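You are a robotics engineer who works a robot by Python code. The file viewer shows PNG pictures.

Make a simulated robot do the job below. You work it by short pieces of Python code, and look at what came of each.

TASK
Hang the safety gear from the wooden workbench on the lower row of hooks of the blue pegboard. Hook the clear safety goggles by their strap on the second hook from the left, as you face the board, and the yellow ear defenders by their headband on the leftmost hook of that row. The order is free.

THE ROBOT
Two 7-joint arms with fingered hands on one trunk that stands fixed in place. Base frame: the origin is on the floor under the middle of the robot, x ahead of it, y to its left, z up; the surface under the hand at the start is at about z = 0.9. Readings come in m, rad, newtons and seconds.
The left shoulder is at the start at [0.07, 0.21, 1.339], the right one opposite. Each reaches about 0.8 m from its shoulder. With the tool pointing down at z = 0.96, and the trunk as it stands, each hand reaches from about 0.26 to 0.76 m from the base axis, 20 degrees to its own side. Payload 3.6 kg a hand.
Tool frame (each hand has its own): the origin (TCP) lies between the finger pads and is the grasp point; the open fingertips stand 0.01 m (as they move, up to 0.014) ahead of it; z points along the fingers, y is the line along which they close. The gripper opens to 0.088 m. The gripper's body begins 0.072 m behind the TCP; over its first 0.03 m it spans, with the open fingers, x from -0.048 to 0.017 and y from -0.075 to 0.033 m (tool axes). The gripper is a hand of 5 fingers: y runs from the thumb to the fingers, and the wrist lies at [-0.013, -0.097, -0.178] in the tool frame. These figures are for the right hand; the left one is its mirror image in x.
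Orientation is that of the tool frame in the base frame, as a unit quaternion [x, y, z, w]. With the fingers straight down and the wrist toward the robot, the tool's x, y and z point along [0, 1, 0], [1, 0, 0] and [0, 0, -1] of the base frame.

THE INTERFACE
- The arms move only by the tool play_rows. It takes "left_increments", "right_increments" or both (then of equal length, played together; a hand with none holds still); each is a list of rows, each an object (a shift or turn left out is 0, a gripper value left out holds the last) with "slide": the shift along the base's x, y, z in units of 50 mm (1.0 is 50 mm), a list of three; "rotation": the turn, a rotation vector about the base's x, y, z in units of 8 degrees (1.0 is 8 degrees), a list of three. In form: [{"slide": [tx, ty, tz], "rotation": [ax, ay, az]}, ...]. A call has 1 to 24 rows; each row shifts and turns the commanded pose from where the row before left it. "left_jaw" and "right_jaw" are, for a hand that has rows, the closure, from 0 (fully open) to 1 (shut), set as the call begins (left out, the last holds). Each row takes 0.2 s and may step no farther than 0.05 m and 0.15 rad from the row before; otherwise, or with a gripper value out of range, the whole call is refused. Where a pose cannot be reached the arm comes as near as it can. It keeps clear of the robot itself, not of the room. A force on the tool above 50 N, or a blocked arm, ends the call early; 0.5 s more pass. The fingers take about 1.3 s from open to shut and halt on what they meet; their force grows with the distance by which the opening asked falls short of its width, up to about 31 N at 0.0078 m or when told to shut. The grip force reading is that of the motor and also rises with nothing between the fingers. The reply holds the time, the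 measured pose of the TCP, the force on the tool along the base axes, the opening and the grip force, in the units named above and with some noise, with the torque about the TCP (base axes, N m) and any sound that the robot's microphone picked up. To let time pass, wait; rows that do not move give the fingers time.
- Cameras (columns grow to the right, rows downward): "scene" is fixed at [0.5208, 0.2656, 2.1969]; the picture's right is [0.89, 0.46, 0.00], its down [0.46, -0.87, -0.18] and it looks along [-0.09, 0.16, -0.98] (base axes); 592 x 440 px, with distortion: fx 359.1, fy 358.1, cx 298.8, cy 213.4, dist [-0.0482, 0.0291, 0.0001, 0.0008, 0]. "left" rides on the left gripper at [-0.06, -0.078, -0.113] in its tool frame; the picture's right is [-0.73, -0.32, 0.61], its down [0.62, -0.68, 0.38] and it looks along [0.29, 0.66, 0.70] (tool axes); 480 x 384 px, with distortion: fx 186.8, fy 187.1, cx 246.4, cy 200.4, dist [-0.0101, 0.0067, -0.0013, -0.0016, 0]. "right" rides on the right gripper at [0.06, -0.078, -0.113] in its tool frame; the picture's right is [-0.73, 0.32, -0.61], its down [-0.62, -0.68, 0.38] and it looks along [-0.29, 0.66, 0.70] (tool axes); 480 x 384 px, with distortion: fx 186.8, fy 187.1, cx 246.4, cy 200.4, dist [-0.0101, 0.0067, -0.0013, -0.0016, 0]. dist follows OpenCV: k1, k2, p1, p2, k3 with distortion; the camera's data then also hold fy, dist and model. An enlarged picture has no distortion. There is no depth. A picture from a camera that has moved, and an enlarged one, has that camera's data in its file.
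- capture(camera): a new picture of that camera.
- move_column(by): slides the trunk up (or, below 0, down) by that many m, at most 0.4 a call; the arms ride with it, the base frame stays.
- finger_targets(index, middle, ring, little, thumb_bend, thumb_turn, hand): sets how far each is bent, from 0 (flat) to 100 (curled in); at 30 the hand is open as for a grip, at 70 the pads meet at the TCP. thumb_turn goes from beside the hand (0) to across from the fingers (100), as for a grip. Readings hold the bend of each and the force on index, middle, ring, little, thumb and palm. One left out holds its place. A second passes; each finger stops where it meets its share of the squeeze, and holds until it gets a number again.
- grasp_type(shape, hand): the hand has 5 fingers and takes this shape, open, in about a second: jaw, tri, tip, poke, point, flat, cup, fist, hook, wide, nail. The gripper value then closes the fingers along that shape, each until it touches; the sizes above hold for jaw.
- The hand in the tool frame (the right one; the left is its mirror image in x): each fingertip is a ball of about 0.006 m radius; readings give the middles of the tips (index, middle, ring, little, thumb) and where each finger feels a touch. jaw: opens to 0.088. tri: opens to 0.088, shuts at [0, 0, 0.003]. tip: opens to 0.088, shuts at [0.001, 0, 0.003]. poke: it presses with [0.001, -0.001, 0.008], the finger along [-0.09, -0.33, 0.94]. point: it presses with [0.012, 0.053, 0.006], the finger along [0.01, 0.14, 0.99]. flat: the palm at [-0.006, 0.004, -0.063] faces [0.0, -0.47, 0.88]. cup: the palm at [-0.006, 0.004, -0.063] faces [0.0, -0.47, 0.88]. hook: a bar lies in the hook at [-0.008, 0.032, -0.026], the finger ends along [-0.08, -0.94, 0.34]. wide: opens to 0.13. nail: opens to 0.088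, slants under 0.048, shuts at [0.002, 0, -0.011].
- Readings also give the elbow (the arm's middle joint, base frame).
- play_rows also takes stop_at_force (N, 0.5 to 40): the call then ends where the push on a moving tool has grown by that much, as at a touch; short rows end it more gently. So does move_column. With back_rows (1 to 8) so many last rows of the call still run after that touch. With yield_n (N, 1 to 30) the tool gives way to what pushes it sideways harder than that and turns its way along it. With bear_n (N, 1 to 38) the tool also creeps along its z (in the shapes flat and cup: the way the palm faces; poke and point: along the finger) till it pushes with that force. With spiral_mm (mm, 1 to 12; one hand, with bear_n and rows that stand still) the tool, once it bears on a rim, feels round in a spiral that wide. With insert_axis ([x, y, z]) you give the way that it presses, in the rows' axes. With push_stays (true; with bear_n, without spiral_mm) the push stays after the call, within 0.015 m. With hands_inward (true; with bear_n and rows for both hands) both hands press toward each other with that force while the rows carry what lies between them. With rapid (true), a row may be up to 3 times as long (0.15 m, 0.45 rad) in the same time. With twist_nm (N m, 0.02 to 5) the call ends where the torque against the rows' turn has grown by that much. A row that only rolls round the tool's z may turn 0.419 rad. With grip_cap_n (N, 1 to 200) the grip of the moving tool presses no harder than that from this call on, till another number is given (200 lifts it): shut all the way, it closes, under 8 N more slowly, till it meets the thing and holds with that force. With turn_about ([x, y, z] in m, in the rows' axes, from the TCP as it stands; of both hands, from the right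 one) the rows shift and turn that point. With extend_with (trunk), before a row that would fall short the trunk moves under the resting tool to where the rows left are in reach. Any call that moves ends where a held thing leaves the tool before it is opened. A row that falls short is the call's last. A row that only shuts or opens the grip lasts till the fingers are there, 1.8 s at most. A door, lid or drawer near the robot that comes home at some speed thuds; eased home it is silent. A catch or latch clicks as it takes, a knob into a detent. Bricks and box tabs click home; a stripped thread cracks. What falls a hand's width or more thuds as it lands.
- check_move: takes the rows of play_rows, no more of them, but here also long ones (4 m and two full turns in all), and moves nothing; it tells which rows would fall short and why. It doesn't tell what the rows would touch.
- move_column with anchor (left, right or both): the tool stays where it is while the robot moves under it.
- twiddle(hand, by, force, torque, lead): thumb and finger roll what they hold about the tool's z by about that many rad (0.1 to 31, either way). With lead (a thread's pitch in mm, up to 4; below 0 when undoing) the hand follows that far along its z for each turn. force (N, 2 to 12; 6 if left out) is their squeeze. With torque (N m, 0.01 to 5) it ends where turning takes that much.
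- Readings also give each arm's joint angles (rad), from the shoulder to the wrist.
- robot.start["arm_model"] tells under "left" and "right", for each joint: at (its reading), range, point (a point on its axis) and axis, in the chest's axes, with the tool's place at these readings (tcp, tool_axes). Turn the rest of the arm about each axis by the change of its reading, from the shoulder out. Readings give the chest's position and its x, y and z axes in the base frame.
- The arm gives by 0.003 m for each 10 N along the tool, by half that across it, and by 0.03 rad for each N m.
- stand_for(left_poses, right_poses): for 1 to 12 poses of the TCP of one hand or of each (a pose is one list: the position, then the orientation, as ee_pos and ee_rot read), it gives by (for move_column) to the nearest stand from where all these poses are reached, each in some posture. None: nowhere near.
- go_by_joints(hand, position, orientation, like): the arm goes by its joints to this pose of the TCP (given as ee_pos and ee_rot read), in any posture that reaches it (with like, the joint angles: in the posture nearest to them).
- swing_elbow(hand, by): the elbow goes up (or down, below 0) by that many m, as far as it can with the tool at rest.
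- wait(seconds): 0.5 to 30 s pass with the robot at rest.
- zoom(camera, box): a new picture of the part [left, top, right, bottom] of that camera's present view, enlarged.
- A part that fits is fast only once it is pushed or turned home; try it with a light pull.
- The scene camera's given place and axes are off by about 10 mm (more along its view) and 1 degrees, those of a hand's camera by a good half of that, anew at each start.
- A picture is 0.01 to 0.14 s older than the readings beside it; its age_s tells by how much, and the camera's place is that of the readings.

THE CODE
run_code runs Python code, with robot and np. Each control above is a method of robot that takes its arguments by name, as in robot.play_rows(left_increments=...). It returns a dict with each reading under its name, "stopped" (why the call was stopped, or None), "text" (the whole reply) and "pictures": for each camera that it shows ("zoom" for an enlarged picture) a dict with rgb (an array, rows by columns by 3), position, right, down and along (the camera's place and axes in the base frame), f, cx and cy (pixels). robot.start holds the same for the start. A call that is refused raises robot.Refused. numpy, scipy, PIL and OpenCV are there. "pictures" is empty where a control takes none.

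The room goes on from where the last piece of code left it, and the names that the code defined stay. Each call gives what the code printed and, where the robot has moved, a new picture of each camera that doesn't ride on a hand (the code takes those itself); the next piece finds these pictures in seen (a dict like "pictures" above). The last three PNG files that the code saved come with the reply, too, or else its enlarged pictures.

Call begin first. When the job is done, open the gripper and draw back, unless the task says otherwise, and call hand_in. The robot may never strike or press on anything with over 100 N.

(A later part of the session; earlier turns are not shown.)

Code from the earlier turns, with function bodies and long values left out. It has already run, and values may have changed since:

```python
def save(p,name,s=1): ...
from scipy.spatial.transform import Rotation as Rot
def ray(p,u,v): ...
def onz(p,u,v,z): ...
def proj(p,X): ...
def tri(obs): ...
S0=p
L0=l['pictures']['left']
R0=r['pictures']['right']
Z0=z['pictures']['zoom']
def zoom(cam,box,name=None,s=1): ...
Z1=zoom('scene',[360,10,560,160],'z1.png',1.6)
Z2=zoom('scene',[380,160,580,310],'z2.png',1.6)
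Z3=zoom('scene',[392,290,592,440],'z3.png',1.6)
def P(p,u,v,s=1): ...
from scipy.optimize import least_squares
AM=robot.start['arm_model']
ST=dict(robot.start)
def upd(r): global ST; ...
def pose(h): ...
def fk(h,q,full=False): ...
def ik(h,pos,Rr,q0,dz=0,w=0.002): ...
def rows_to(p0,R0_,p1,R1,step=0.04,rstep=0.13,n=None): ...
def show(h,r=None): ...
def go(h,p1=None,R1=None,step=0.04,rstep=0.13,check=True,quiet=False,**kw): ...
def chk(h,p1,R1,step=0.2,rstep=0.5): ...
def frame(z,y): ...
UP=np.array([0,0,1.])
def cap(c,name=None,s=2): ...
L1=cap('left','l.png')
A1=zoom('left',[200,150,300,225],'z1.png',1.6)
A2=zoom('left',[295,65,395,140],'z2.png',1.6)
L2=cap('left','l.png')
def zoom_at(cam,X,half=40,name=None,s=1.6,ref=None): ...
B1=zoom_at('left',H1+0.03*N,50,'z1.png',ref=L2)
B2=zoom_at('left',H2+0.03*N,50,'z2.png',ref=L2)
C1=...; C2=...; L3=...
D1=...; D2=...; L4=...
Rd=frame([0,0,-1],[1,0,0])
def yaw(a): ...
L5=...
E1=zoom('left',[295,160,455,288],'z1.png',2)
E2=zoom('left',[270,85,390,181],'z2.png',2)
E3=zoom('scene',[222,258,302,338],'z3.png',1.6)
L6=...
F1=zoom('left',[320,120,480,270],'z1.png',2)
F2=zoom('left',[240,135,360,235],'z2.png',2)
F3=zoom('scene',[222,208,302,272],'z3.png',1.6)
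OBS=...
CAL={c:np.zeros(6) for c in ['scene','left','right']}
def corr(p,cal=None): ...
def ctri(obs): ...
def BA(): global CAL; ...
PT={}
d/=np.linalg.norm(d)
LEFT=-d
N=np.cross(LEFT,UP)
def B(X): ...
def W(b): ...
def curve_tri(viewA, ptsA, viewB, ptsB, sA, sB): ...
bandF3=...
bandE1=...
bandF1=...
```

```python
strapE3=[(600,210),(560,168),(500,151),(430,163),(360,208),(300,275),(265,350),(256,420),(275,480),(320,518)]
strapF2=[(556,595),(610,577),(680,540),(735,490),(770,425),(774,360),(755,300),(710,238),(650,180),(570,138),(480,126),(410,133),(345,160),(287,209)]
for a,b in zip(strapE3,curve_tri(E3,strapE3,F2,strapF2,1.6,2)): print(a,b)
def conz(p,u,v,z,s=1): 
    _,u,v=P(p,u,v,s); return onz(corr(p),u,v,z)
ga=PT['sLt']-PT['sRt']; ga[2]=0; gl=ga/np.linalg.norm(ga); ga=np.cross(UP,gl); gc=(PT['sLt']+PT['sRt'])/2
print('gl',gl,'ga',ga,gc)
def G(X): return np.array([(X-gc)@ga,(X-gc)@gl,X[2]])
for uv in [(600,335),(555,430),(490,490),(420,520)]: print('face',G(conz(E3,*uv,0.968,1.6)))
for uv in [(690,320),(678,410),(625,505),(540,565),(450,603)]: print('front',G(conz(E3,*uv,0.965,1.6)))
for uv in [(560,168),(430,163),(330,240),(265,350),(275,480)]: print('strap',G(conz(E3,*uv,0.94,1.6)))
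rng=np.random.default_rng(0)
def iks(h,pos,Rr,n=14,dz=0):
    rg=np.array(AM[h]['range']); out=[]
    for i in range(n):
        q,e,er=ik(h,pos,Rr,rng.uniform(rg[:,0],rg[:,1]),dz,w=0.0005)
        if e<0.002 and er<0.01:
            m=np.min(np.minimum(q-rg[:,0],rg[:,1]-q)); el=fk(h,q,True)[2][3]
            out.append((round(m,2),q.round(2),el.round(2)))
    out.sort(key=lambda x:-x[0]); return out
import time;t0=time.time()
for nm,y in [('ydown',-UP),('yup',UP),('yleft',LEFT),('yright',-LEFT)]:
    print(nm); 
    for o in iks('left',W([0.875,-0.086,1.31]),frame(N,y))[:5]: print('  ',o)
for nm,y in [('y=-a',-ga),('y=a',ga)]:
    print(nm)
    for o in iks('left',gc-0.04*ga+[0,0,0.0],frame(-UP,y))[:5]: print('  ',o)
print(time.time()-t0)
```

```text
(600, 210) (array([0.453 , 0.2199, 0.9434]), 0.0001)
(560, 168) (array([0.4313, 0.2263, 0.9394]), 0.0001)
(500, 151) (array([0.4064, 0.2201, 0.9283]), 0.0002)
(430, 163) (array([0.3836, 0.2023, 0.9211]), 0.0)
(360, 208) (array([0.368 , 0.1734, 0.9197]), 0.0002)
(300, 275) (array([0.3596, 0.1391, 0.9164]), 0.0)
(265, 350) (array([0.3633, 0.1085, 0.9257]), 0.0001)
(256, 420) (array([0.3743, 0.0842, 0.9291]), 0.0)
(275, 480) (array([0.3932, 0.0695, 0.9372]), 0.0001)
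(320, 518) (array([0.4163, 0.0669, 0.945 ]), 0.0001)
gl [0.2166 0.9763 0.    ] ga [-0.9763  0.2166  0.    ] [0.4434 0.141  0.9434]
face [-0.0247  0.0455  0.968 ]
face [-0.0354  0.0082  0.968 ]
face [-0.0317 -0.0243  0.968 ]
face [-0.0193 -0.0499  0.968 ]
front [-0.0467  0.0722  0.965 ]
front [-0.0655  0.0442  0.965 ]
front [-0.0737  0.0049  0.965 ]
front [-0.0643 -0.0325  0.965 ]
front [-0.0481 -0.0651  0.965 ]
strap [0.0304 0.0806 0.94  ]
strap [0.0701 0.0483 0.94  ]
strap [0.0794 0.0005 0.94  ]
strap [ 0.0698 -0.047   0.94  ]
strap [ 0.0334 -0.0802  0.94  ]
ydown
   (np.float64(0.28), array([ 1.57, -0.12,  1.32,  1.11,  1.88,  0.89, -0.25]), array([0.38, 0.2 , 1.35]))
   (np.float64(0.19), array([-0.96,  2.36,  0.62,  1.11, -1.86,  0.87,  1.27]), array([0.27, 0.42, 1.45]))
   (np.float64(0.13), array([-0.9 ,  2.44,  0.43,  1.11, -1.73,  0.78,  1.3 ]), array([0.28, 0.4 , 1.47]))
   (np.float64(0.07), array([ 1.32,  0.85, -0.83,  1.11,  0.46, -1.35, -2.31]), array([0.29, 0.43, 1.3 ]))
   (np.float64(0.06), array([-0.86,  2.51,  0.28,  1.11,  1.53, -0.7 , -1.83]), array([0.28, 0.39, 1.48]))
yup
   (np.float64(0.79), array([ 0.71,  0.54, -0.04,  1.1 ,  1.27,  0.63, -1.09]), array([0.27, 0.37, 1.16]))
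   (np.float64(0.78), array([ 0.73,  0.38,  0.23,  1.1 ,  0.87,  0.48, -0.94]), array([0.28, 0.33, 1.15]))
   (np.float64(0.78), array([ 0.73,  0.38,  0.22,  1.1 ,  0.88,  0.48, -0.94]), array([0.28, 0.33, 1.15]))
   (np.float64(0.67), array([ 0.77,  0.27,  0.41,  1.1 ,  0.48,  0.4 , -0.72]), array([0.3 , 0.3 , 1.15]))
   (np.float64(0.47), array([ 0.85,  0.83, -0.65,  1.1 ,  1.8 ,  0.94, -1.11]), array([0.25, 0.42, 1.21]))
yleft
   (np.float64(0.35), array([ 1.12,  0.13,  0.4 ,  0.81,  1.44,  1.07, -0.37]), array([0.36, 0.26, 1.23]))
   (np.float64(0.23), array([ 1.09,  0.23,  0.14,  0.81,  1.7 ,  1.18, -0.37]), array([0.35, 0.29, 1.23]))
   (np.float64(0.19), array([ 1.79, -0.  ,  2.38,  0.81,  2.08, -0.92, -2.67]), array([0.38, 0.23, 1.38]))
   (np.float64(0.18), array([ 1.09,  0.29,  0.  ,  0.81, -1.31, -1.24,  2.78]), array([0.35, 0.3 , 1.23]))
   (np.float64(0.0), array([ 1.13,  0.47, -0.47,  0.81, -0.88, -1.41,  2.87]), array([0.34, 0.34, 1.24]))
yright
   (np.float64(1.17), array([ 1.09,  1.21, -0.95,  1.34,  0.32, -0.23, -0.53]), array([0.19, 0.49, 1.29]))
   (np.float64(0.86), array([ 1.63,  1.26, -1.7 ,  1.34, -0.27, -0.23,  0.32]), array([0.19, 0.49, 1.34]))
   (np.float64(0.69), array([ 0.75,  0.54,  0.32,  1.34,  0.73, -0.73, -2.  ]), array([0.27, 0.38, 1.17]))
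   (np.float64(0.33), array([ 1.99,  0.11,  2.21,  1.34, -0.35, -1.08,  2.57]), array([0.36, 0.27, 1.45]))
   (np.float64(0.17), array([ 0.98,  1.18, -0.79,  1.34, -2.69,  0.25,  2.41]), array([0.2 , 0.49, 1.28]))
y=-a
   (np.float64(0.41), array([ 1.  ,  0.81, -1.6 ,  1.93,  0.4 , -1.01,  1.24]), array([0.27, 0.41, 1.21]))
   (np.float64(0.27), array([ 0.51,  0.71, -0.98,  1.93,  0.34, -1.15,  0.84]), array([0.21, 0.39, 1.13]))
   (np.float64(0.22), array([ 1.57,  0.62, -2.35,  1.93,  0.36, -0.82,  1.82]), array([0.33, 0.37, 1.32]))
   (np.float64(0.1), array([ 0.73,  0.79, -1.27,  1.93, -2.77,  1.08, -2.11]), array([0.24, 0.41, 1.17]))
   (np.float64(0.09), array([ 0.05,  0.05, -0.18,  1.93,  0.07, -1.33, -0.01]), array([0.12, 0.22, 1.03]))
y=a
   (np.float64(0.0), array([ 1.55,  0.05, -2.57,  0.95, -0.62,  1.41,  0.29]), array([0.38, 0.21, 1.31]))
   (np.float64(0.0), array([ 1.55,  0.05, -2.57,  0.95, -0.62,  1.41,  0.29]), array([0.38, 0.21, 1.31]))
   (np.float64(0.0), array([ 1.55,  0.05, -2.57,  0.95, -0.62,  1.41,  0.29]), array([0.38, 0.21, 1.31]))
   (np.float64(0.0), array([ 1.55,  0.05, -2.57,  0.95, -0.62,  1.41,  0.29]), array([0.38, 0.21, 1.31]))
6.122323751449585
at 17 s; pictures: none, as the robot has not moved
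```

```python
def chkpath(h,wps,verbose=True):
    p0,R0_=pose(h); rows=[]; idx=[]
    for p1,R1 in wps:
        rr=rows_to(p0,R0_,p1,R1,0.3,0.9); rows+=rr; idx.append(len(rows)); p0,R0_=np.array(p1),R1
    r=robot.check_move(**{h+'_increments':rows})
    if verbose: print(idx,r['text'].split('\n')[0])
    return r
def rotN(a): return Rot.from_rotvec(N*np.radians(a))
def rv(ax,a): return Rot.from_rotvec(np.array(ax)/np.linalg.norm(ax)*np.radians(a))
def track(h,wps,q0,dz=0,verbose=False):
    rg=np.array(AM[h]['range']); q=np.array(q0,float); worst=9; p0,R0_=wps[0]; qs=[]
    mid=rg.mean(1); half=(rg[:,1]-rg[:,0])/2
    for p1,R1 in wps:
        n=max(1,int(np.ceil(max(np.linalg.norm(p1-p0)/0.05,(R1*R0_.inv()).magnitude()/0.2))))
        for i in range(1,n+1):
            pp=p0+(p1-p0)*i/n; Rm=(Rot.from_rotvec((R1*R0_.inv()).as_rotvec()*i/n)*R0_).as_matrix()
            def f(x):
                p_,R_=fk(h,x); m=np.minimum(x-rg[:,0],rg[:,1]-x)
                return np.r_[p_+[0,0,dz]-pp,0.2*Rot.from_matrix(R_@Rm.T).as_rotvec(),0.003*(x-q),0.01*np.maximum(0,0.5-m)**2]
            s=least_squares(f,np.clip(q,rg[:,0]+1e-3,rg[:,1]-1e-3),bounds=(rg[:,0],rg[:,1]),max_nfev=20); q=s.x
            e=np.linalg.norm(f(q)[:6]); m=np.min(np.minimum(q-rg[:,0],rg[:,1]-q))
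            worst=min(worst,m if e<0.003 else -e)
        qs.append(q.round(2))
        if verbose: print('   ',q.round(2),round(worst,3),fk(h,q,True)[2][3].round(2))
        p0,R0_=p1,R1
    return worst,qs
gp=gc-0.05*ga; gp[2]=0.96
Rp=frame(-UP,-ga)
mid=W([0.68,-0.06,1.25]); fin=W([0.87,-0.086,1.31])
Rf=rv(LEFT,-15)*frame(N,-UP); print(Rf.apply([0,0,1]))
for sg in [1,-1]:
    wps=[(gp+[0,0,0.15],Rp),(gp,Rp),(gp+[0,0,0.15],Rp),(mid,frame(N-0.5*UP,UP)),(mid,rotN(sg*90)*frame(N,UP)),(mid+0.05*N,Rf),(fin,Rf)]
    print('goggles',sg); chkpath('left',wps); track('left',wps,ST['left_joint angles'],verbose=True)
ep=W([0.41,-0.067,0.917]); Re=frame(-UP,-LEFT)
emid=W([0.66,0.12,1.30]); efin=W([0.877,0.22,1.38]); Ref=frame(N,LEFT)
wps=[(ep+[0,0,0.15],Re),(ep,Re),(ep+[0,0,0.15],Re),(emid-0.1*UP,frame(N-UP,UP+N)),(emid,frame(N,UP)),(emid+0.1*N+0.1*LEFT,Ref),(efin,Ref)]
print('ED'); chkpath('left',wps); track('left',wps,ST['left_joint angles'],verbose=True)
```

```text
[0.6836 0.6825 0.2588]
goggles 1
[2, 3, 4, 6, 8, 10, 11] left hand would fall short: row 2, 3, 4, 5, 6, 7, 8 (row 2: joint 2 at its end (1 is at the shoulder); short by 0.061 m and 0.541 rad; another posture of the arm reaches the last pose; with extend_with the robot looks for a place from which the rows are in reach)
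    [-0.96  2.54  0.65  2.15  0.86 -0.72  1.68] 0.022 [0.3  0.37 1.47]
    [-1.15  2.57  0.43  2.06  0.29 -0.54  2.11] -0.061 [0.32 0.37 1.42]
    [-1.02  2.49  0.73  2.15  0.88 -0.78  1.61] -0.061 [0.3  0.38 1.45]
    [-0.55  2.57 -0.14  2.19  0.23 -1.41  2.69] -0.061 [0.23 0.38 1.54]
    [-0.78  1.45  0.56  2.22 -0.35 -0.74  0.19] -0.061 [0.07 0.52 1.31]
    [-0.71  2.27  0.27  1.98  0.55 -1.22 -0.95] -0.061 [0.23 0.44 1.47]
    [-0.94  2.35  0.5   1.29  0.8  -0.85 -1.38] -0.061 [0.27 0.42 1.45]
goggles -1
[2, 3, 4, 6, 8, 10, 11] left hand would fall short: row 2, 3, 4, 5, 6, 7, 8, 9, 10, 11 (row 2: joint 2 at its end (1 is at the shoulder); short by 0.061 m and 0.541 rad; another posture of the arm reaches the last pose; with extend_with the robot looks for a place from which the rows are in reach)
    [-0.96  2.54  0.65  2.15  0.86 -0.72  1.68] 0.022 [0.3  0.37 1.47]
    [-1.15  2.57  0.43  2.06  0.29 -0.54  2.11] -0.061 [0.32 0.37 1.42]
    [-1.02  2.49  0.73  2.15  0.88 -0.78  1.61] -0.061 [0.3  0.38 1.45]
    [-0.55  2.57 -0.14  2.19  0.23 -1.41  2.69] -0.061 [0.23 0.38 1.54]
    [ 0.37  0.08  0.04  1.96 -1.28 -1.41  2.32] -0.138 [0.21 0.24 1.06]
    [ 0.73 -0.33  0.69  1.98 -0.62 -1.07  2.91] -0.138 [0.29 0.13 1.13]
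    [ 1.32 -0.17  1.11  1.29 -0.9  -0.73  2.83] -0.138 [0.37 0.18 1.28]
ED
[2, 3, 4, 6, 7, 9, 10] left hand would fall short: row 5, 6 (row 5: joint 4, 7 at its end (1 is at the shoulder); short by 0.131 m and 0.681 rad; another posture of the arm reaches the last pose; with extend_with the robot looks for a place from which the rows are in reach)
    [-0.48  2.16 -0.22  2.47  0.09 -0.21  1.46] 0.039 [0.17 0.47 1.47]
    [-1.15  2.29  0.    2.2  -0.81 -0.43  2.31] -0.03 [0.27 0.44 1.39]
    [-0.54  2.32 -0.24  2.47 -0.57 -0.25  2.18] -0.03 [0.2  0.44 1.5 ]
    [ 0.35  2.09 -1.05  2.37 -0.21 -1.25  2.36] -0.03 [0.04 0.49 1.47]
    [ 1.99  2.05 -2.36  2.23 -1.16 -1.32  2.03] -0.03 [-0.03  0.49  1.27]
    [ 2.94  2.23 -2.55  1.94 -0.46 -1.41  2.65] -0.03 [0.06 0.46 1.16]
    [ 1.24  1.49 -1.1   1.37 -0.01 -1.3   3.  ] -0.03 [0.13 0.51 1.33]
at 17 s; pictures: scene
```

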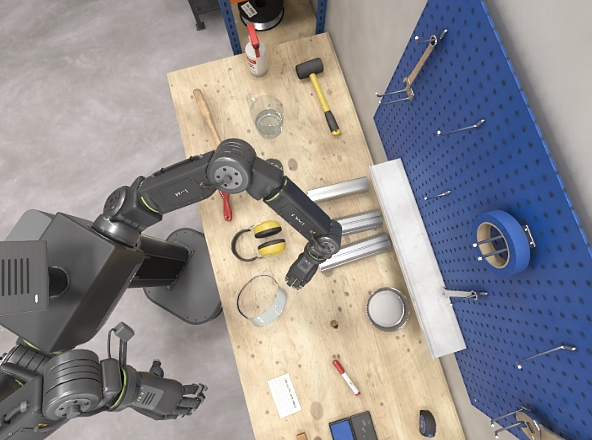

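```python
t0=time.time()
for q0 in [[1.0,0.81,-1.6,1.93,0.4,-1.01,1.24],[0.73,0.79,-1.27,1.93,-2.77,1.08,-2.11]]:
  for sg in [1,-1]:
    wps=[(gp,Rp),(gp+[0,0,0.12],Rp),(W([0.66,-0.10,1.2]),frame(N-0.7*UP,UP)),(W([0.76,-0.08,1.28]),rotN(sg*90)*frame(N,UP)),(W([0.78,-0.08,1.33]),Rf),(fin,Rf)]
    print('goggles',sg); track('left',wps,q0,verbose=True)
print('ED picks')
sol=iks('left',ep,Re,20)
for o in sol: print(o)
print('ED fin')
for o in iks('left',efin,Ref,20): print(o)
print(time.time()-t0)
```

```text
goggles 1
    [ 1.04  0.81 -1.59  1.93  0.45 -1.02  1.22] 0.39 [0.27 0.41 1.22]
    [ 1.37  0.88 -1.62  2.13  0.76 -1.17  1.2 ] 0.24 [0.28 0.43 1.29]
    [ 0.22  0.73 -0.28  2.14 -0.67 -1.41  1.14] -0.038 [0.15 0.41 1.12]
    [ 0.39  1.4  -0.42  1.91 -0.12 -0.54 -0.05] -0.038 [0.12 0.51 1.29]
    [ 1.65  1.16 -1.55  1.74  0.45 -1.41 -1.73] -0.038 [0.22 0.48 1.35]
    [ 1.66  1.02 -1.65  1.29  0.48 -1.1  -1.79] -0.038 [0.26 0.46 1.35]
goggles -1
    [ 1.04  0.81 -1.59  1.93  0.45 -1.02  1.22] 0.39 [0.27 0.41 1.22]
    [ 1.37  0.88 -1.62  2.13  0.76 -1.17  1.2 ] 0.24 [0.28 0.43 1.29]
    [ 0.22  0.73 -0.28  2.14 -0.67 -1.41  1.14] -0.038 [0.15 0.41 1.12]
    [ 0.72 -0.07  0.32  1.51 -1.58 -1.14  2.48] -0.038 [0.3  0.2  1.13]
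    [ 1.06 -0.28  0.77  1.74 -0.76 -1.08  2.86] -0.038 [0.34 0.15 1.21]
    [ 1.32 -0.17  1.1   1.29 -0.89 -0.74  2.84] -0.038 [0.37 0.19 1.27]
goggles 1
    [ 0.82  0.79 -1.32  1.93 -2.71  1.09 -2.09] 0.151 [0.25 0.41 1.18]
    [ 1.26  0.88 -1.49  2.13 -2.4   1.23 -2.01] 0.151 [0.28 0.43 1.27]
    [ 2.24  1.08 -2.57  2.09 -2.86  1.41 -1.12] -0.066 [0.21 0.47 1.42]
    [ 2.45  1.3  -2.57  1.86 -2.86  0.63 -3.  ] -0.078 [0.15 0.5  1.4 ]
    [ 2.02  0.71 -2.57  1.61 -2.86  1.41 -3.  ] -0.237 [0.3  0.4  1.42]
    [ 1.8   0.62 -2.57  0.95 -2.86  0.89 -3.  ] -0.237 [0.33 0.38 1.37]
goggles -1
    [ 0.82  0.79 -1.32  1.93 -2.71  1.09 -2.09] 0.151 [0.25 0.41 1.18]
    [ 1.26  0.88 -1.49  2.13 -2.4   1.23 -2.01] 0.151 [0.28 0.43 1.27]
    [ 2.24  1.08 -2.57  2.09 -2.86  1.41 -1.12] -0.066 [0.21 0.47 1.42]
    [ 2.12  0.79 -2.57  1.48 -2.47  1.41  0.51] -0.099 [0.28 0.42 1.44]
    [ 2.23  1.06 -2.31  1.74 -2.52  1.27  1.66] -0.099 [0.22 0.47 1.43]
    [ 2.    0.94 -2.22  1.29 -2.49  0.99  1.56] -0.099 [0.26 0.45 1.41]
ED picks
(np.float64(0.37), array([ 0.95,  1.35, -1.85,  2.14,  0.43, -0.36,  0.63]), array([0.14, 0.5 , 1.28]))
(np.float64(0.37), array([-0.18,  1.21, -0.56,  2.14,  0.82, -0.57,  0.  ]), array([0.08, 0.49, 1.21]))
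(np.float64(0.37), array([ 0.18,  1.32, -0.99,  2.14,  0.7 , -0.46,  0.23]), array([0.11, 0.5 , 1.24]))
(np.float64(0.37), array([ 0.03,  1.29, -0.82,  2.14,  0.75, -0.49,  0.15]), array([0.1 , 0.5 , 1.24]))
(np.float64(0.37), array([ 0.52,  1.35, -1.37,  2.14,  0.59, -0.41,  0.4 ]), array([0.12, 0.5 , 1.26]))
(np.float64(0.37), array([ 0.23,  1.33, -1.04,  2.14,  0.68, -0.45,  0.26]), array([0.11, 0.5 , 1.25]))
(np.float64(0.21), array([ 0.81,  1.36, -1.69,  2.14, -2.65,  0.37, -2.59]), array([0.14, 0.51, 1.27]))
(np.float64(0.2), array([ 1.4 ,  1.28, -2.36,  2.14,  0.12, -0.32,  1.03]), array([0.17, 0.5 , 1.3 ]))
(np.float64(0.19), array([ 0.84,  1.36, -1.73,  2.14, -2.67,  0.37, -2.57]), array([0.14, 0.5 , 1.27]))
(np.float64(0.12), array([-0.4 ,  0.34,  0.19,  2.14, -2.31,  1.3 ,  2.37]), array([-0.01,  0.32,  1.06]))
(np.float64(0.02), array([ 1.18,  1.33, -2.1 ,  2.14, -2.84,  0.34, -2.35]), array([0.16, 0.5 , 1.29]))
(np.float64(0.0), array([-0.31,  1.11, -0.37,  2.14, -2.26,  0.66,  3.  ]), array([0.05, 0.48, 1.19]))
(np.float64(0.0), array([ 2.97,  1.92,  2.57,  2.15,  0.8 , -0.55,  0.03]), array([0.08, 0.49, 1.22]))
ED fin
(np.float64(0.73), array([ 1.09,  0.35,  0.94,  1.37,  2.13,  0.59, -1.43]), array([0.33, 0.34, 1.22]))
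(np.float64(0.7), array([ 1.03,  0.4 ,  0.87,  1.37,  2.17,  0.65, -1.36]), array([0.32, 0.35, 1.21]))
(np.float64(0.62), array([ 1.95,  0.21,  1.89,  1.37, -2.11,  0.3 ,  1.64]), array([0.35, 0.3 , 1.44]))
(np.float64(0.6), array([ 1.9 ,  0.2 ,  1.84,  1.37,  0.99, -0.25, -1.39]), array([0.35, 0.3 , 1.43]))
(np.float64(0.58), array([ 1.5 ,  0.18,  1.4 ,  1.37,  2.25,  0.19, -2.14]), array([0.37, 0.29, 1.32]))
(np.float64(0.57), array([ 0.84,  0.57,  0.65,  1.37, -0.85, -0.85,  2.01]), array([0.27, 0.39, 1.19]))
(np.float64(0.57), array([ 1.64,  0.17,  1.56,  1.37, -0.21, -0.11,  0.14]), array([0.37, 0.29, 1.36]))
(np.float64(0.48), array([ 0.76,  0.66,  0.56,  1.37, -0.77, -0.93,  2.11]), array([0.25, 0.41, 1.19]))
(np.float64(0.4), array([ 0.69,  0.76,  0.46,  1.37,  2.45,  1.01, -0.92]), array([0.23, 0.43, 1.19]))
(np.float64(0.3), array([ 0.6 ,  0.9 ,  0.32,  1.37, -0.57, -1.11,  2.37]), array([0.2 , 0.46, 1.2 ]))
(np.float64(0.15), array([ 0.5 ,  1.25, -0.03,  1.37, -0.27, -1.26,  2.73]), array([0.14, 0.5 , 1.27]))
(np.float64(0.14), array([ 0.51,  1.29, -0.1 ,  1.37, -0.23, -1.27,  2.78]), array([0.14, 0.51, 1.28]))
(np.float64(0.1), array([ 0.63,  1.4 , -0.37,  1.37, -0.12, -1.29,  2.9 ]), array([0.13, 0.51, 1.31]))
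(np.float64(0.0), array([-0.66,  2.57, -0.64,  1.37,  0.85, -0.84, -2.19]), array([0.24, 0.39, 1.52]))
(np.float64(0.0), array([ 0.5 ,  1.24, -0.02,  1.37,  2.86,  1.26, -0.42]), array([0.15, 0.5 , 1.26]))
5.988231420516968
at 17 s; pictures: none, as the robot has not moved
```

```python
def curve_tri(viewA,ptsA,viewB,ptsB,sA,sB,zr=(0.9,1.02)):
    from scipy.interpolate import CubicSpline
    out=[]; ptsB=np.array(ptsB,float); t=np.linspace(0,len(ptsB)-1,200)
    dense=CubicSpline(np.arange(len(ptsB)),ptsB)(t); a=corr(viewA); b=corr(viewB)
    for u,v in ptsA:
        best=None
        for uu,vv in dense:
            X,e=tri([P(a,u,v,sA),P(b,uu,vv,sB)])
            if zr[0]<X[2]<zr[1] and (best is None or e[0]<best[1]): best=(X,e[0])
        out.append(best)
    return out
faceE3=[(612,290),(598,350),(570,410),(530,465),(480,497),(420,525)]
faceE2=[(270,640),(240,580),(220,490),(226,410),(255,335),(310,255),(380,192),(440,158),(490,140)]
for a,b in zip(faceE3,curve_tri(E3,faceE3,E2,faceE2,1.6,2)): print('face',a,G(b[0]),b[1])
frontE3=[(688,340),(675,415),(650,465),(620,505),(560,555),(500,585)]
frontE2=[(190,648),(135,570),(110,480),(118,385),(155,315),(210,245),(270,192),(330,160),(380,148)]
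for a,b in zip(frontE3,curve_tri(E3,frontE3,E2,frontE2,1.6,2)): print('front',a,G(b[0]),b[1])
print(G(PT['sRt']),G(PT['sRb']),G(PT['sLt']),G(PT['sLb']))
```

```text
face (612, 290) [-0.0167  0.0605  0.9598] 0.0
face (598, 350) [-0.0278  0.0409  0.9687] 0.0001
face (570, 410) [-0.0348  0.0178  0.9717] 0.0001
face (530, 465) [-0.0368 -0.0073  0.9715] 0.0002
face (480, 497) [-0.0307 -0.0279  0.9729] 0.0002
face (420, 525) [-0.0205 -0.0511  0.9691] 0.0001
front (688, 340) [-0.0512  0.0657  0.958 ] 0.0
front (675, 415) [-0.0658  0.0424  0.9693] 0.0001
front (650, 465) [-0.0708  0.023   0.9752] 0.0001
front (620, 505) [-0.072   0.0047  0.9752] 0.0001
front (560, 555) [-0.0674 -0.0234  0.9743] 0.0002
front (500, 585) [-0.0577 -0.047   0.9713] 0.0001
[ 0.     -0.076   0.9451] [-0.0028 -0.0769  0.9252] [0.     0.076  0.9416] [-0.0022  0.0767  0.9249]
at 17 s; pictures: none, as the robot has not moved
```

```python
for nm,o in {'backleft':[P(L4,678,422,2),P(L3,513,612,2),P(L1,661,425,2),P(L2,906,264,2)],'liptop':[P(L4,666,495,2),P(L3,501,679,2)],'lipbot':[P(L4,679,516,2),P(L3,519,693,2),P(L1,695,467,2)],'floorfront':[P(L4,676,492,2),P(L3,511,672,2)]}.items():
    X,e=ctri(o); print(nm,B(X),e)
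for th in [0,8,15]:
  for dz in [0,0.06]:
    Rf=rv(LEFT,th)*frame(N,-UP)
    print(th,dz,Rf.apply([0,0,1]).round(2),end=' ')
    track('left',[(W([0.86,-0.086,1.286]),Rf)],[1.66,1.02,-1.65,1.29,0.48,-1.1,-1.79],dz,True)
    track('left',[(W([0.78,-0.086,1.32]),Rf)],[1.66,1.02,-1.65,1.29,0.48,-1.1,-1.79],dz,True)
```

```text
backleft [0.9108 0.0691 1.2321] [0.0075, 0.0108, 0.0028, 0.0054]
liptop [0.8206 0.0604 1.2487] [0.0003, 0.0003]
lipbot [0.8285 0.0688 1.2188] [0.0007, 0.0003, 0.0005]
floorfront [0.8316 0.0599 1.2383] [0.0, 0.0]
0 0 [0.71 0.71 0.  ]     [ 1.72  0.99 -1.66  1.23  0.81 -1.18 -1.97] 0.236 [0.26 0.45 1.36]
    [ 2.02  1.09 -1.93  1.62  0.88 -1.36 -1.77] 0.052 [0.23 0.47 1.4 ]
0 0.06 [0.71 0.71 0.  ]     [ 1.59  1.   -1.66  1.24  0.73 -1.1  -1.87] 0.312 [0.26 0.45 1.34]
    [ 1.83  1.12 -1.86  1.65  0.76 -1.32 -1.68] 0.094 [0.23 0.47 1.37]
8 0 [ 0.7   0.7  -0.14]     [ 1.76  0.94 -1.66  1.11  0.98 -1.23 -2.11] 0.184 [0.27 0.44 1.37]
    [ 2.09  1.05 -1.98  1.53  1.07 -1.37 -1.86] 0.045 [0.23 0.46 1.42]
8 0.06 [ 0.7   0.7  -0.14]     [ 1.62  0.96 -1.63  1.14  0.92 -1.15 -2.02] 0.263 [0.27 0.45 1.35]
    [ 1.89  1.09 -1.88  1.58  0.95 -1.33 -1.79] 0.088 [0.23 0.47 1.38]
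15 0 [ 0.68  0.68 -0.26]     [ 1.79  0.88 -1.67  0.97  1.13 -1.28 -2.23] 0.132 [0.28 0.43 1.38]
    [ 2.13  1.   -2.02  1.43  1.24 -1.38 -1.95] 0.032 [0.24 0.46 1.43]
15 0.06 [ 0.68  0.68 -0.26]     [ 1.65  0.91 -1.61  1.02  1.06 -1.21 -2.16] 0.207 [0.28 0.44 1.35]
    [ 1.94  1.06 -1.91  1.49  1.12 -1.34 -1.88] 0.074 [0.24 0.47 1.39]
at 17 s; pictures: none, as the robot has not moved
```

```python
Zs=zoom('scene',[350,140,430,200],'z1.png',1.6)
gp=gc+0.025*ga-0.081*gl; gp[2]=0.926
Rp=frame(-UP*np.cos(0.14)-ga*np.sin(0.14),-gl)
gfin=W([0.89,-0.006,1.366]); Rgf=frame(N,LEFT)
print('pick'); 
for o in iks('left',gp,Rp,12)[:6]: print(o)
print('fin')
for o in iks('left',gfin,Rgf,16): print(o)
print('pre')
for o in iks('left',gfin-0.09*N+0.04*UP,Rgf,16): print(o)
```

```text
pick
(np.float64(0.7), array([ 1.15,  0.75, -1.82,  1.81, -1.58,  0.58,  2.2 ]), array([0.29, 0.4 , 1.23]))
(np.float64(0.24), array([ 1.52,  0.58, -2.33,  1.81, -1.16,  0.24,  2.03]), array([0.34, 0.36, 1.31]))
(np.float64(0.0), array([ 0.24,  0.41, -0.55,  1.81, -2.11,  1.41,  1.93]), array([0.17, 0.32, 1.07]))
fin
(np.float64(0.48), array([ 1.22,  0.07,  0.78,  1.02, -1.86, -0.77,  2.51]), array([0.37, 0.25, 1.25]))
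(np.float64(0.37), array([ 1.83, -0.03,  2.03,  1.02, -0.82,  0.6 ,  0.41]), array([0.37, 0.23, 1.41]))
(np.float64(0.35), array([ 1.08,  0.32,  0.28,  1.02,  1.81,  1.06, -0.64]), array([0.34, 0.31, 1.23]))
(np.float64(0.18), array([ 1.05,  0.49, -0.05,  1.02,  2.1 ,  1.24, -0.56]), array([0.32, 0.36, 1.23]))
(np.float64(0.13), array([ 1.06,  0.55, -0.15,  1.02, -0.95, -1.29,  2.61]), array([0.32, 0.37, 1.24]))
(np.float64(0.09), array([ 1.07,  0.59, -0.23,  1.02, -0.88, -1.32,  2.64]), array([0.31, 0.38, 1.24]))
(np.float64(0.07), array([ 1.08,  0.63, -0.31,  1.02, -0.82, -1.35,  2.67]), array([0.31, 0.38, 1.24]))
(np.float64(0.05), array([ 2.04,  0.14,  2.52,  1.02,  1.7 , -0.85, -2.55]), array([0.35, 0.27, 1.45]))
(np.float64(0.01), array([-1.06,  2.44,  0.48,  1.02,  0.7 , -1.4 , -2.78]), array([0.3 , 0.4 , 1.43]))
(np.float64(0.0), array([ 1.13,  0.71, -0.5 ,  1.02,  2.47,  1.41, -0.41]), array([0.3 , 0.4 , 1.26]))
(np.float64(0.0), array([-1.07,  2.43,  0.51,  1.02,  0.67, -1.41, -2.8 ]), array([0.3 , 0.4 , 1.43]))
(np.float64(0.0), array([-1.01,  2.57,  0.2 ,  1.02, -2.23,  1.3 ,  0.46]), array([0.31, 0.37, 1.45]))
pre
(np.float64(0.31), array([ 1.08, -0.09,  0.63,  1.54,  1.58,  0.87, -1.06]), array([0.35, 0.2 , 1.21]))
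(np.float64(0.18), array([ 1.19, -0.22,  0.83,  1.54, -1.75, -0.7 ,  2.1 ]), array([0.36, 0.17, 1.24]))
(np.float64(0.16), array([ 1.22, -0.25,  0.89,  1.54,  1.34,  0.65, -1.02]), array([0.36, 0.16, 1.25]))
(np.float64(0.13), array([ 2.27, -0.14,  2.44,  1.54,  1.65, -0.78, -2.35]), array([0.32, 0.19, 1.52]))
(np.float64(0.05), array([ 0.9 ,  0.36,  0.11,  1.54,  2.04,  1.37, -0.92]), array([0.31, 0.32, 1.18]))
(np.float64(0.0), array([ 0.89,  0.41,  0.06,  1.54,  2.09,  1.41, -0.9 ]), array([0.31, 0.34, 1.19]))
(np.float64(0.0), array([ 1.59, -0.4 ,  1.42,  1.54,  0.46,  0.33, -0.49]), array([0.37, 0.12, 1.35]))
at 17 s; pictures: z1.png
```

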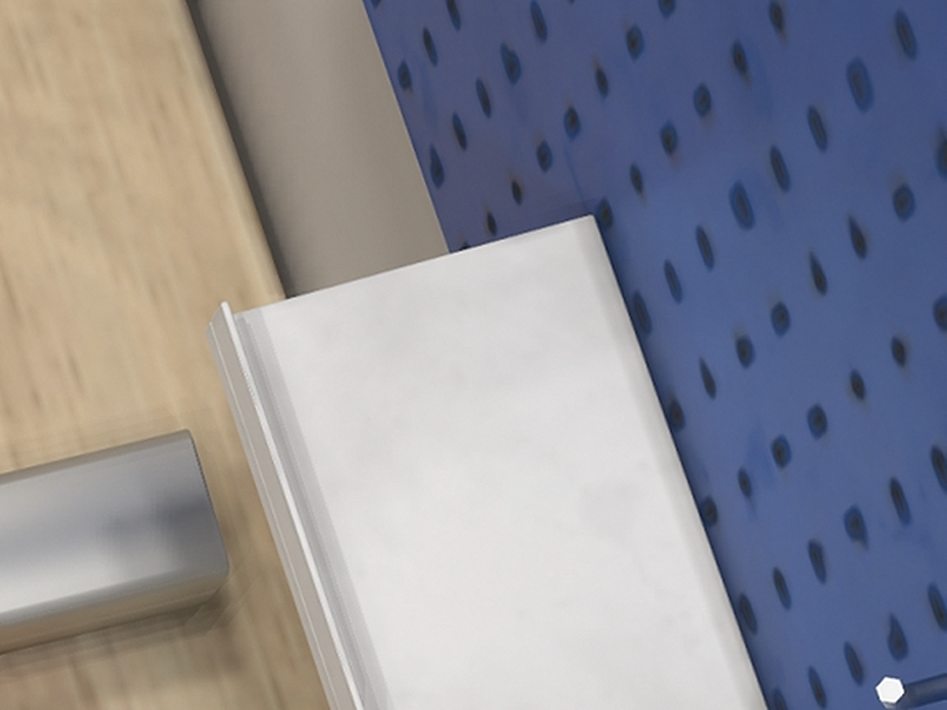

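```python
X,e=ctri([P(Zs,225,303,1.6) if Zs.setdefault('cam','scene') else None,P(L4,666,495,2),P(L3,501,679,2)]); print('liptop',B(X),e)
X,e=ctri([P(Zs,594,215,1.6),P(L4,678,422,2),P(L3,513,612,2),P(L1,661,425,2)]); print('back',B(X),e)
def jpath(h,qa,qb,n=8,dz=0):
    for t in np.linspace(0,1,n+1):
        p_,R_,pts=fk(h,np.array(qa)*(1-t)+np.array(qb)*t,True)
        print(round(t,2),'tcp',p_.round(3),'B',B(p_).round(3),'z',R_[:,2].round(2),'y',R_[:,1].round(2),'gdir',(-R_[2]).round(2),'elb',pts[3].round(2),'wr',pts[5].round(2))
qpick=np.array([1.15,0.75,-1.82,1.81,-1.58,0.58,2.2])
qhi,e,er=ik('left',gp+[0.03,0.03,0.2],Rp,qpick); print(qhi,e,er)
jpath('left',ST['left_joint angles'],qhi)
qpre,e,er=ik('left',gfin-0.1*N+0.03*UP,rotN(15)*Rgf,np.array([1.19,-0.22,0.83,1.54,-1.75,-0.7,2.1])); print(qpre,e,er,(rotN(15)*Rgf).apply([0,1,0]))
jpath('left',qhi,qpre)
```

```text
liptop [0.8278 0.0672 1.2414] [0.0013, 0.0019, 0.0007]
back [0.9164 0.0688 1.229 ] [0.0065, 0.0053, 0.0135, 0.0026]
[ 1.5003  0.9232 -1.6005  2.0085 -1.2661  0.9542  2.2608] 9.889198049319286e-06 4.165137636853043e-05
0.0 tcp [0.501 0.298 1.139] B [ 0.565 -0.143  1.139] z [ 0.01 -0.   -1.  ] y [-0.18 -0.98  0.  ] gdir [-0.01 -0.    1.  ] elb [0.28 0.41 1.46] wr [0.53 0.39 1.32]
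0.12 tcp [0.465 0.399 1.167] B [ 0.611 -0.046  1.167] z [ 0.02  0.08 -1.  ] y [ 0.07 -0.99 -0.08] gdir [-0.02  0.08  1.  ] elb [0.2  0.45 1.48] wr [0.47 0.48 1.35]
0.25 tcp [0.419 0.451 1.161] B [0.615 0.023 1.161] z [-0.    0.06 -1.  ] y [ 0.27 -0.96 -0.06] gdir [-0.02  0.06  1.  ] elb [0.14 0.49 1.46] wr [0.41 0.54 1.34]
0.38 tcp [0.389 0.451 1.128] B [0.594 0.045 1.128] z [-0.02 -0.03 -1.  ] y [ 0.38 -0.92  0.02] gdir [ 0.03 -0.02  1.  ] elb [0.1  0.51 1.41] wr [0.37 0.55 1.3 ]
0.5 tcp [0.386 0.406 1.093] B [0.56  0.014 1.093] z [-0.03 -0.14 -0.99] y [ 0.39 -0.91  0.11] gdir [ 0.08 -0.11  0.99] elb [0.09 0.52 1.36] wr [0.37 0.52 1.26]
0.62 tcp [0.403 0.33  1.075] B [ 0.518 -0.051  1.075] z [-0.04 -0.21 -0.98] y [ 0.32 -0.93  0.19] gdir [ 0.1  -0.19  0.98] elb [0.12 0.51 1.31] wr [0.39 0.46 1.23]
0.75 tcp [0.423 0.241 1.081] B [ 0.47  -0.128  1.081] z [-0.03 -0.22 -0.97] y [ 0.16 -0.96  0.21] gdir [ 0.07 -0.21  0.97] elb [0.16 0.5  1.28] wr [0.43 0.38 1.23]
0.88 tcp [0.433 0.159 1.102] B [ 0.418 -0.193  1.102] z [ 0.02 -0.16 -0.99] y [-0.03 -0.99  0.16] gdir [-0.02 -0.16  0.99] elb [0.23 0.47 1.29] wr [0.45 0.28 1.26]
1.0 tcp [0.431 0.097 1.126] B [ 0.374 -0.236  1.126] z [ 0.14 -0.03 -0.99] y [-0.22 -0.98  0.  ] gdir [-0.14 -0.    0.99] elb [0.28 0.44 1.32] wr [0.44 0.19 1.3 ]
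[ 1.0626 -0.2173  0.7901  1.613  -1.7894 -0.573   2.0032] 4.0352743903007685e-06 3.4182663886165916e-05 [-0.6825  0.6836  0.2588]
0.0 tcp [0.431 0.097 1.126] B [ 0.374 -0.236  1.126] z [ 0.14 -0.03 -0.99] y [-0.22 -0.98  0.  ] gdir [-0.14 -0.    0.99] elb [0.28 0.44 1.32] wr [0.44 0.19 1.3 ]
0.12 tcp [0.487 0.005 1.245] B [ 0.348 -0.34   1.245] z [ 0.43 -0.36 -0.83] y [-0.29 -0.93  0.25] gdir [-0.5  -0.25  0.83] elb [0.31 0.41 1.32] wr [0.45 0.16 1.37]
0.25 tcp [ 0.506 -0.047  1.396] B [ 0.325 -0.391  1.396] z [ 0.61 -0.63 -0.49] y [-0.39 -0.77  0.5 ] gdir [-0.71 -0.5   0.49] elb [0.33 0.37 1.31] wr [0.45 0.14 1.44]
0.38 tcp [ 0.503 -0.035  1.55 ] B [ 0.331 -0.38   1.55 ] z [ 0.68 -0.74 -0.04] y [-0.51 -0.51  0.7 ] gdir [-0.72 -0.7   0.04] elb [0.35 0.34 1.3 ] wr [0.44 0.15 1.5 ]
0.5 tcp [0.497 0.049 1.674] B [ 0.386 -0.316  1.674] z [ 0.69 -0.62  0.38] y [-0.59 -0.17  0.79] gdir [-0.49 -0.79 -0.38] elb [0.36 0.31 1.28] wr [0.44 0.19 1.54]
0.62 tcp [0.503 0.187 1.732] B [ 0.488 -0.223  1.732] z [ 0.7  -0.3   0.65] y [-0.63  0.16  0.76] gdir [-0.08 -0.76 -0.65] elb [0.37 0.27 1.26] wr [0.44 0.24 1.54]
0.75 tcp [0.526 0.345 1.702] B [ 0.616 -0.127  1.702] z [0.73 0.12 0.67] y [-0.65  0.44  0.62] gdir [ 0.4  -0.62 -0.67] elb [0.37 0.24 1.25] wr [0.46 0.29 1.52]
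0.88 tcp [0.553 0.48  1.583] B [ 0.73  -0.051  1.583] z [0.75 0.5  0.43] y [-0.66  0.61  0.43] gdir [ 0.79 -0.43 -0.43] elb [0.36 0.2  1.23] wr [0.48 0.34 1.45]
1.0 tcp [0.563 0.554 1.396] B [ 0.79  -0.006  1.396] z [0.71 0.71 0.  ] y [-0.68  0.68  0.26] gdir [ 0.97 -0.26 -0.  ] elb [0.35 0.17 1.21] wr [0.5  0.36 1.36]
at 17 s; pictures: none, as the robot has not moved
```

```python
pr,Rr=pose('right')
r=chk('right',np.array([0.40,-0.33,1.50]),Rr,0.1)
if 'every row' in r['text']:
    go('right',np.array([0.40,-0.33,1.50]),Rr)
    def gj(h,p1,R1,like):
        r=upd(robot.go_by_joints(hand=h,position=list(map(float,p1)),orientation=list(map(float,R1.as_quat())),like=list(map(float,like))))
        show(h); return r
    r=gj('left',gp+[0.03,0.03,0.2],Rp,qhi)
    print(r['text'][:300])
    L7=cap('left','l.png')
```

```text
right hand would fall short: row 3, 4 (row 3: joint 1, 6 at its end (1 is at the shoulder); short by 0.086 m and 0.0 rad; another posture of the arm reaches the last pose; with extend_with the robot looks for a place from which the rows are in reach)
right fingertips at the last pose, as now bent (base frame): [[0.447, -0.326, 1.498], [0.448, -0.34, 1.497], [0.448, -0.354, 1.5], [0.446, -0.367, 1.516], [0.348, -0.331, 1.499]]
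at 17 s; pictures: scene
```

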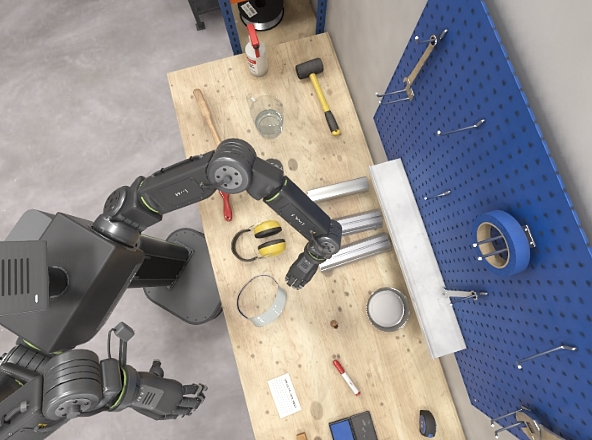

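```python
def gj(h,p1,R1,like):
    r=upd(robot.go_by_joints(hand=h,position=list(map(float,p1)),orientation=list(map(float,R1.as_quat())),like=list(map(float,like))))
    show(h); return r
RR=yaw(85)*Rot.from_rotvec([0,-np.radians(10),0])*Rd; PR=np.array([0.50,-0.24,1.22])
r=chk('right',PR,RR,0.1,0.3)
track('right',[pose('right'),(PR,RR)],ST['right_joint angles'],verbose=True)
```

```text
every row is in reach
right fingertips at the last pose, as now bent (base frame): [[0.498, -0.192, 1.226], [0.512, -0.192, 1.225], [0.526, -0.194, 1.228], [0.538, -0.2, 1.244], [0.494, -0.29, 1.21]]
    [ 2.86  0.24 -2.02  1.56  2.22 -1.36  1.11] 0.057 [ 0.17 -0.26  1.63]
    [ 1.91  1.11 -1.9   1.6   2.47 -1.15 -1.2 ] 0.057 [ 0.23 -0.47  1.38]
at 17 s; pictures: scene
```

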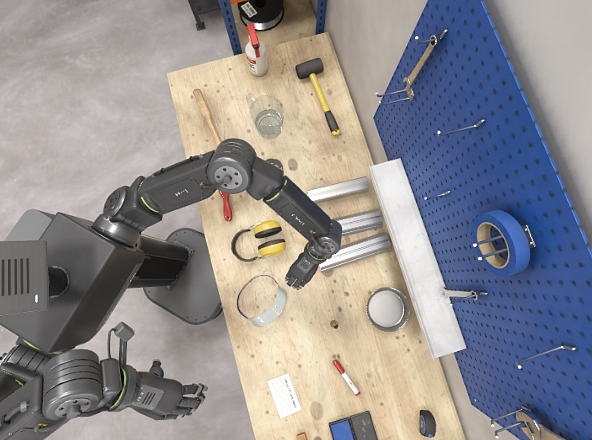

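```python
go('right',PR,RR)
r=gj('left',gp+[0.03,0.03,0.2],Rp,qhi)
print(r['text'][:200])
L7=cap('left','l.png'); R1=cap('right','r.png')
```

```text
right t 19.8 stopped None pos [0.4994, -0.2397, 1.218] rot [0.044, 0.995, 0.089, 0.004] F [0.0, 0.2, 0.1] T [0.0, -0.05, 0.03] gap 0.0877 grip 0.0 ff [0.1, 0.1, 0.1, 0.0, 0.1, 0.0] q [1.845, 1.119, -1.826, 1.607, 2.431, -1.162, -1.176] elbow [0.2262, -0.4751, 1.3729]
left t 24.5 stopped None pos [0.4315, 0.0981, 1.1269] rot [0.991, -0.11, 0.07, 0.007] F [0.0, 0.8, 0.8] T [-0.02, -0.01, 0.03] gap 0.0877 grip 0.0 ff [0.1, 0.1, 0.1, 0.0, 0.0, 0.1] q [1.468, 0.93, -1.562, 2.014, -1.281, 0.972, 2.26] elbow [0.2748, 0.4398, 1.3179]
clock: 24.5
left_ee_pos: [0.4315, 0.0981, 1.1269]
left_ee_rot: [0.991, -0.11, 0.07, 0.007]
left_contact_force: [0.0, 0.8, 0.8]
left_torque: [-0.02, -0.01, 0.03]
left_finger_gap: 0.0877
left_grasp_forc
at 25 s; pictures: scene, l.png, r.png
```

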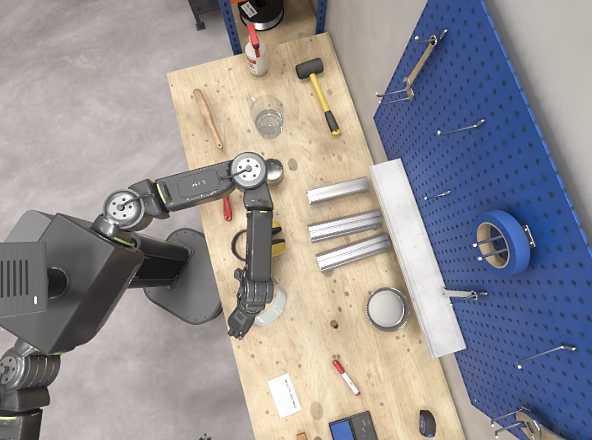

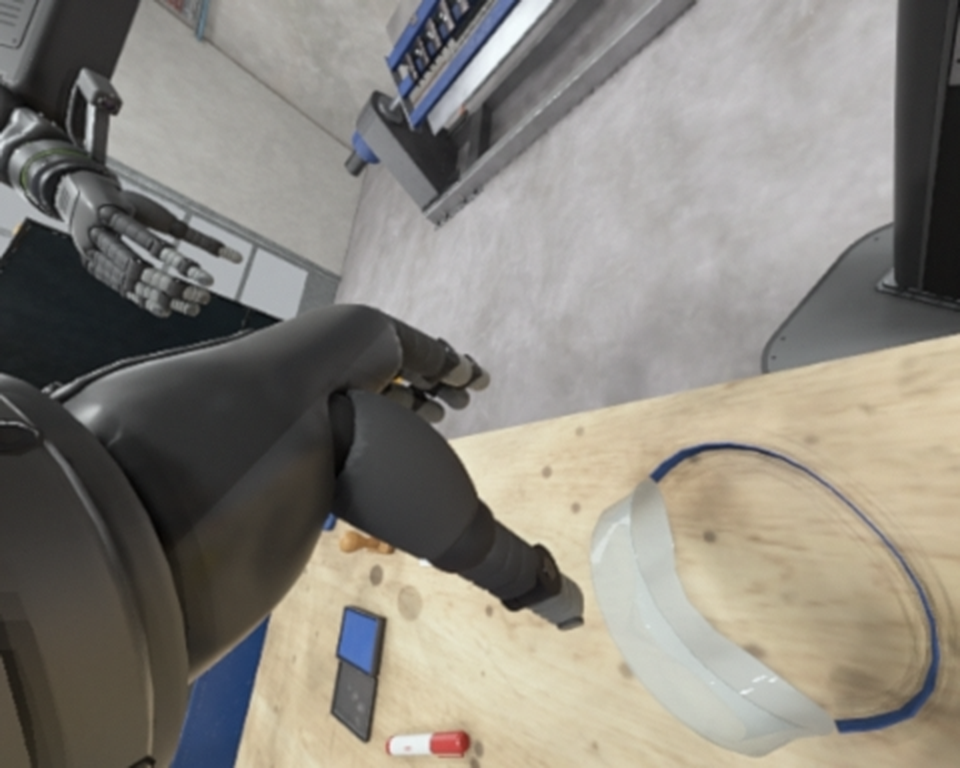

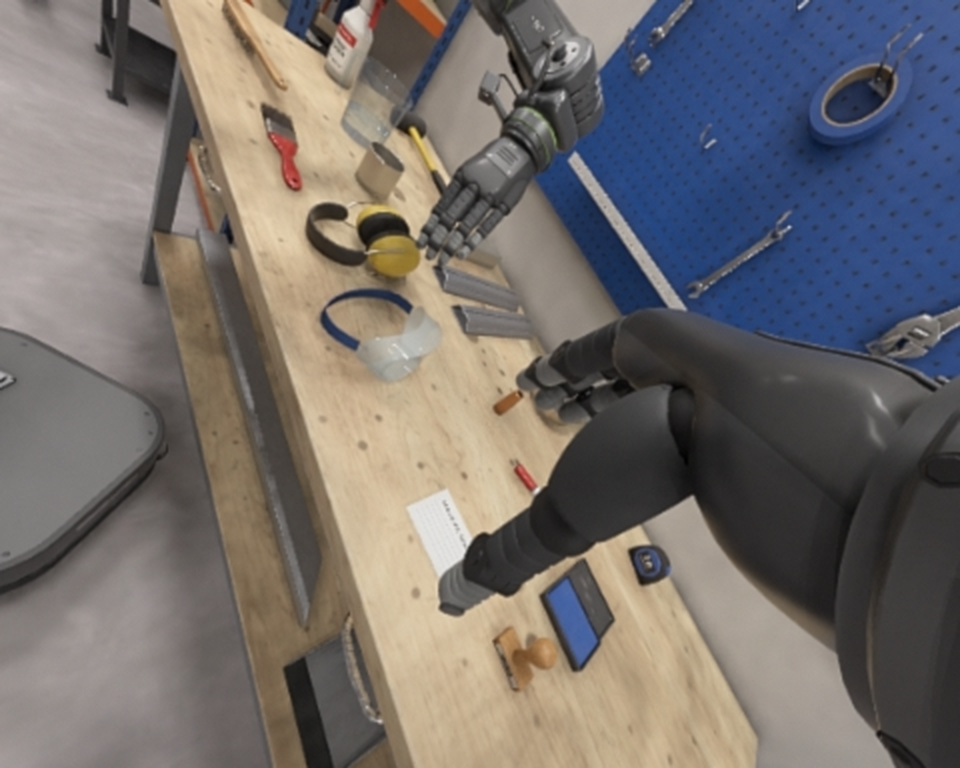

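```python
def cap(c,name=None,s=2):
    p=robot.capture(camera=c)['pictures'][c]; p['cam']=c
    if name: save(p,name,s)
    return p
def zoom(cam,box,name=None,s=1):
    z=robot.zoom(camera=cam,box=[int(b) for b in box])['pictures']['zoom']; z['cam']=cam
    if name: save(z,name,s)
    return z
L7['cam']='left';R1['cam']='right'
G1=zoom('right',[145,130,235,202],'z1.png',2)
G2=zoom('right',[295,10,385,82],'z2.png',2)
G3=zoom('left',[290,200,410,296],'z3.png',2)
```

```text
at 25 s; pictures: z1.png, z2.png, z3.png
```

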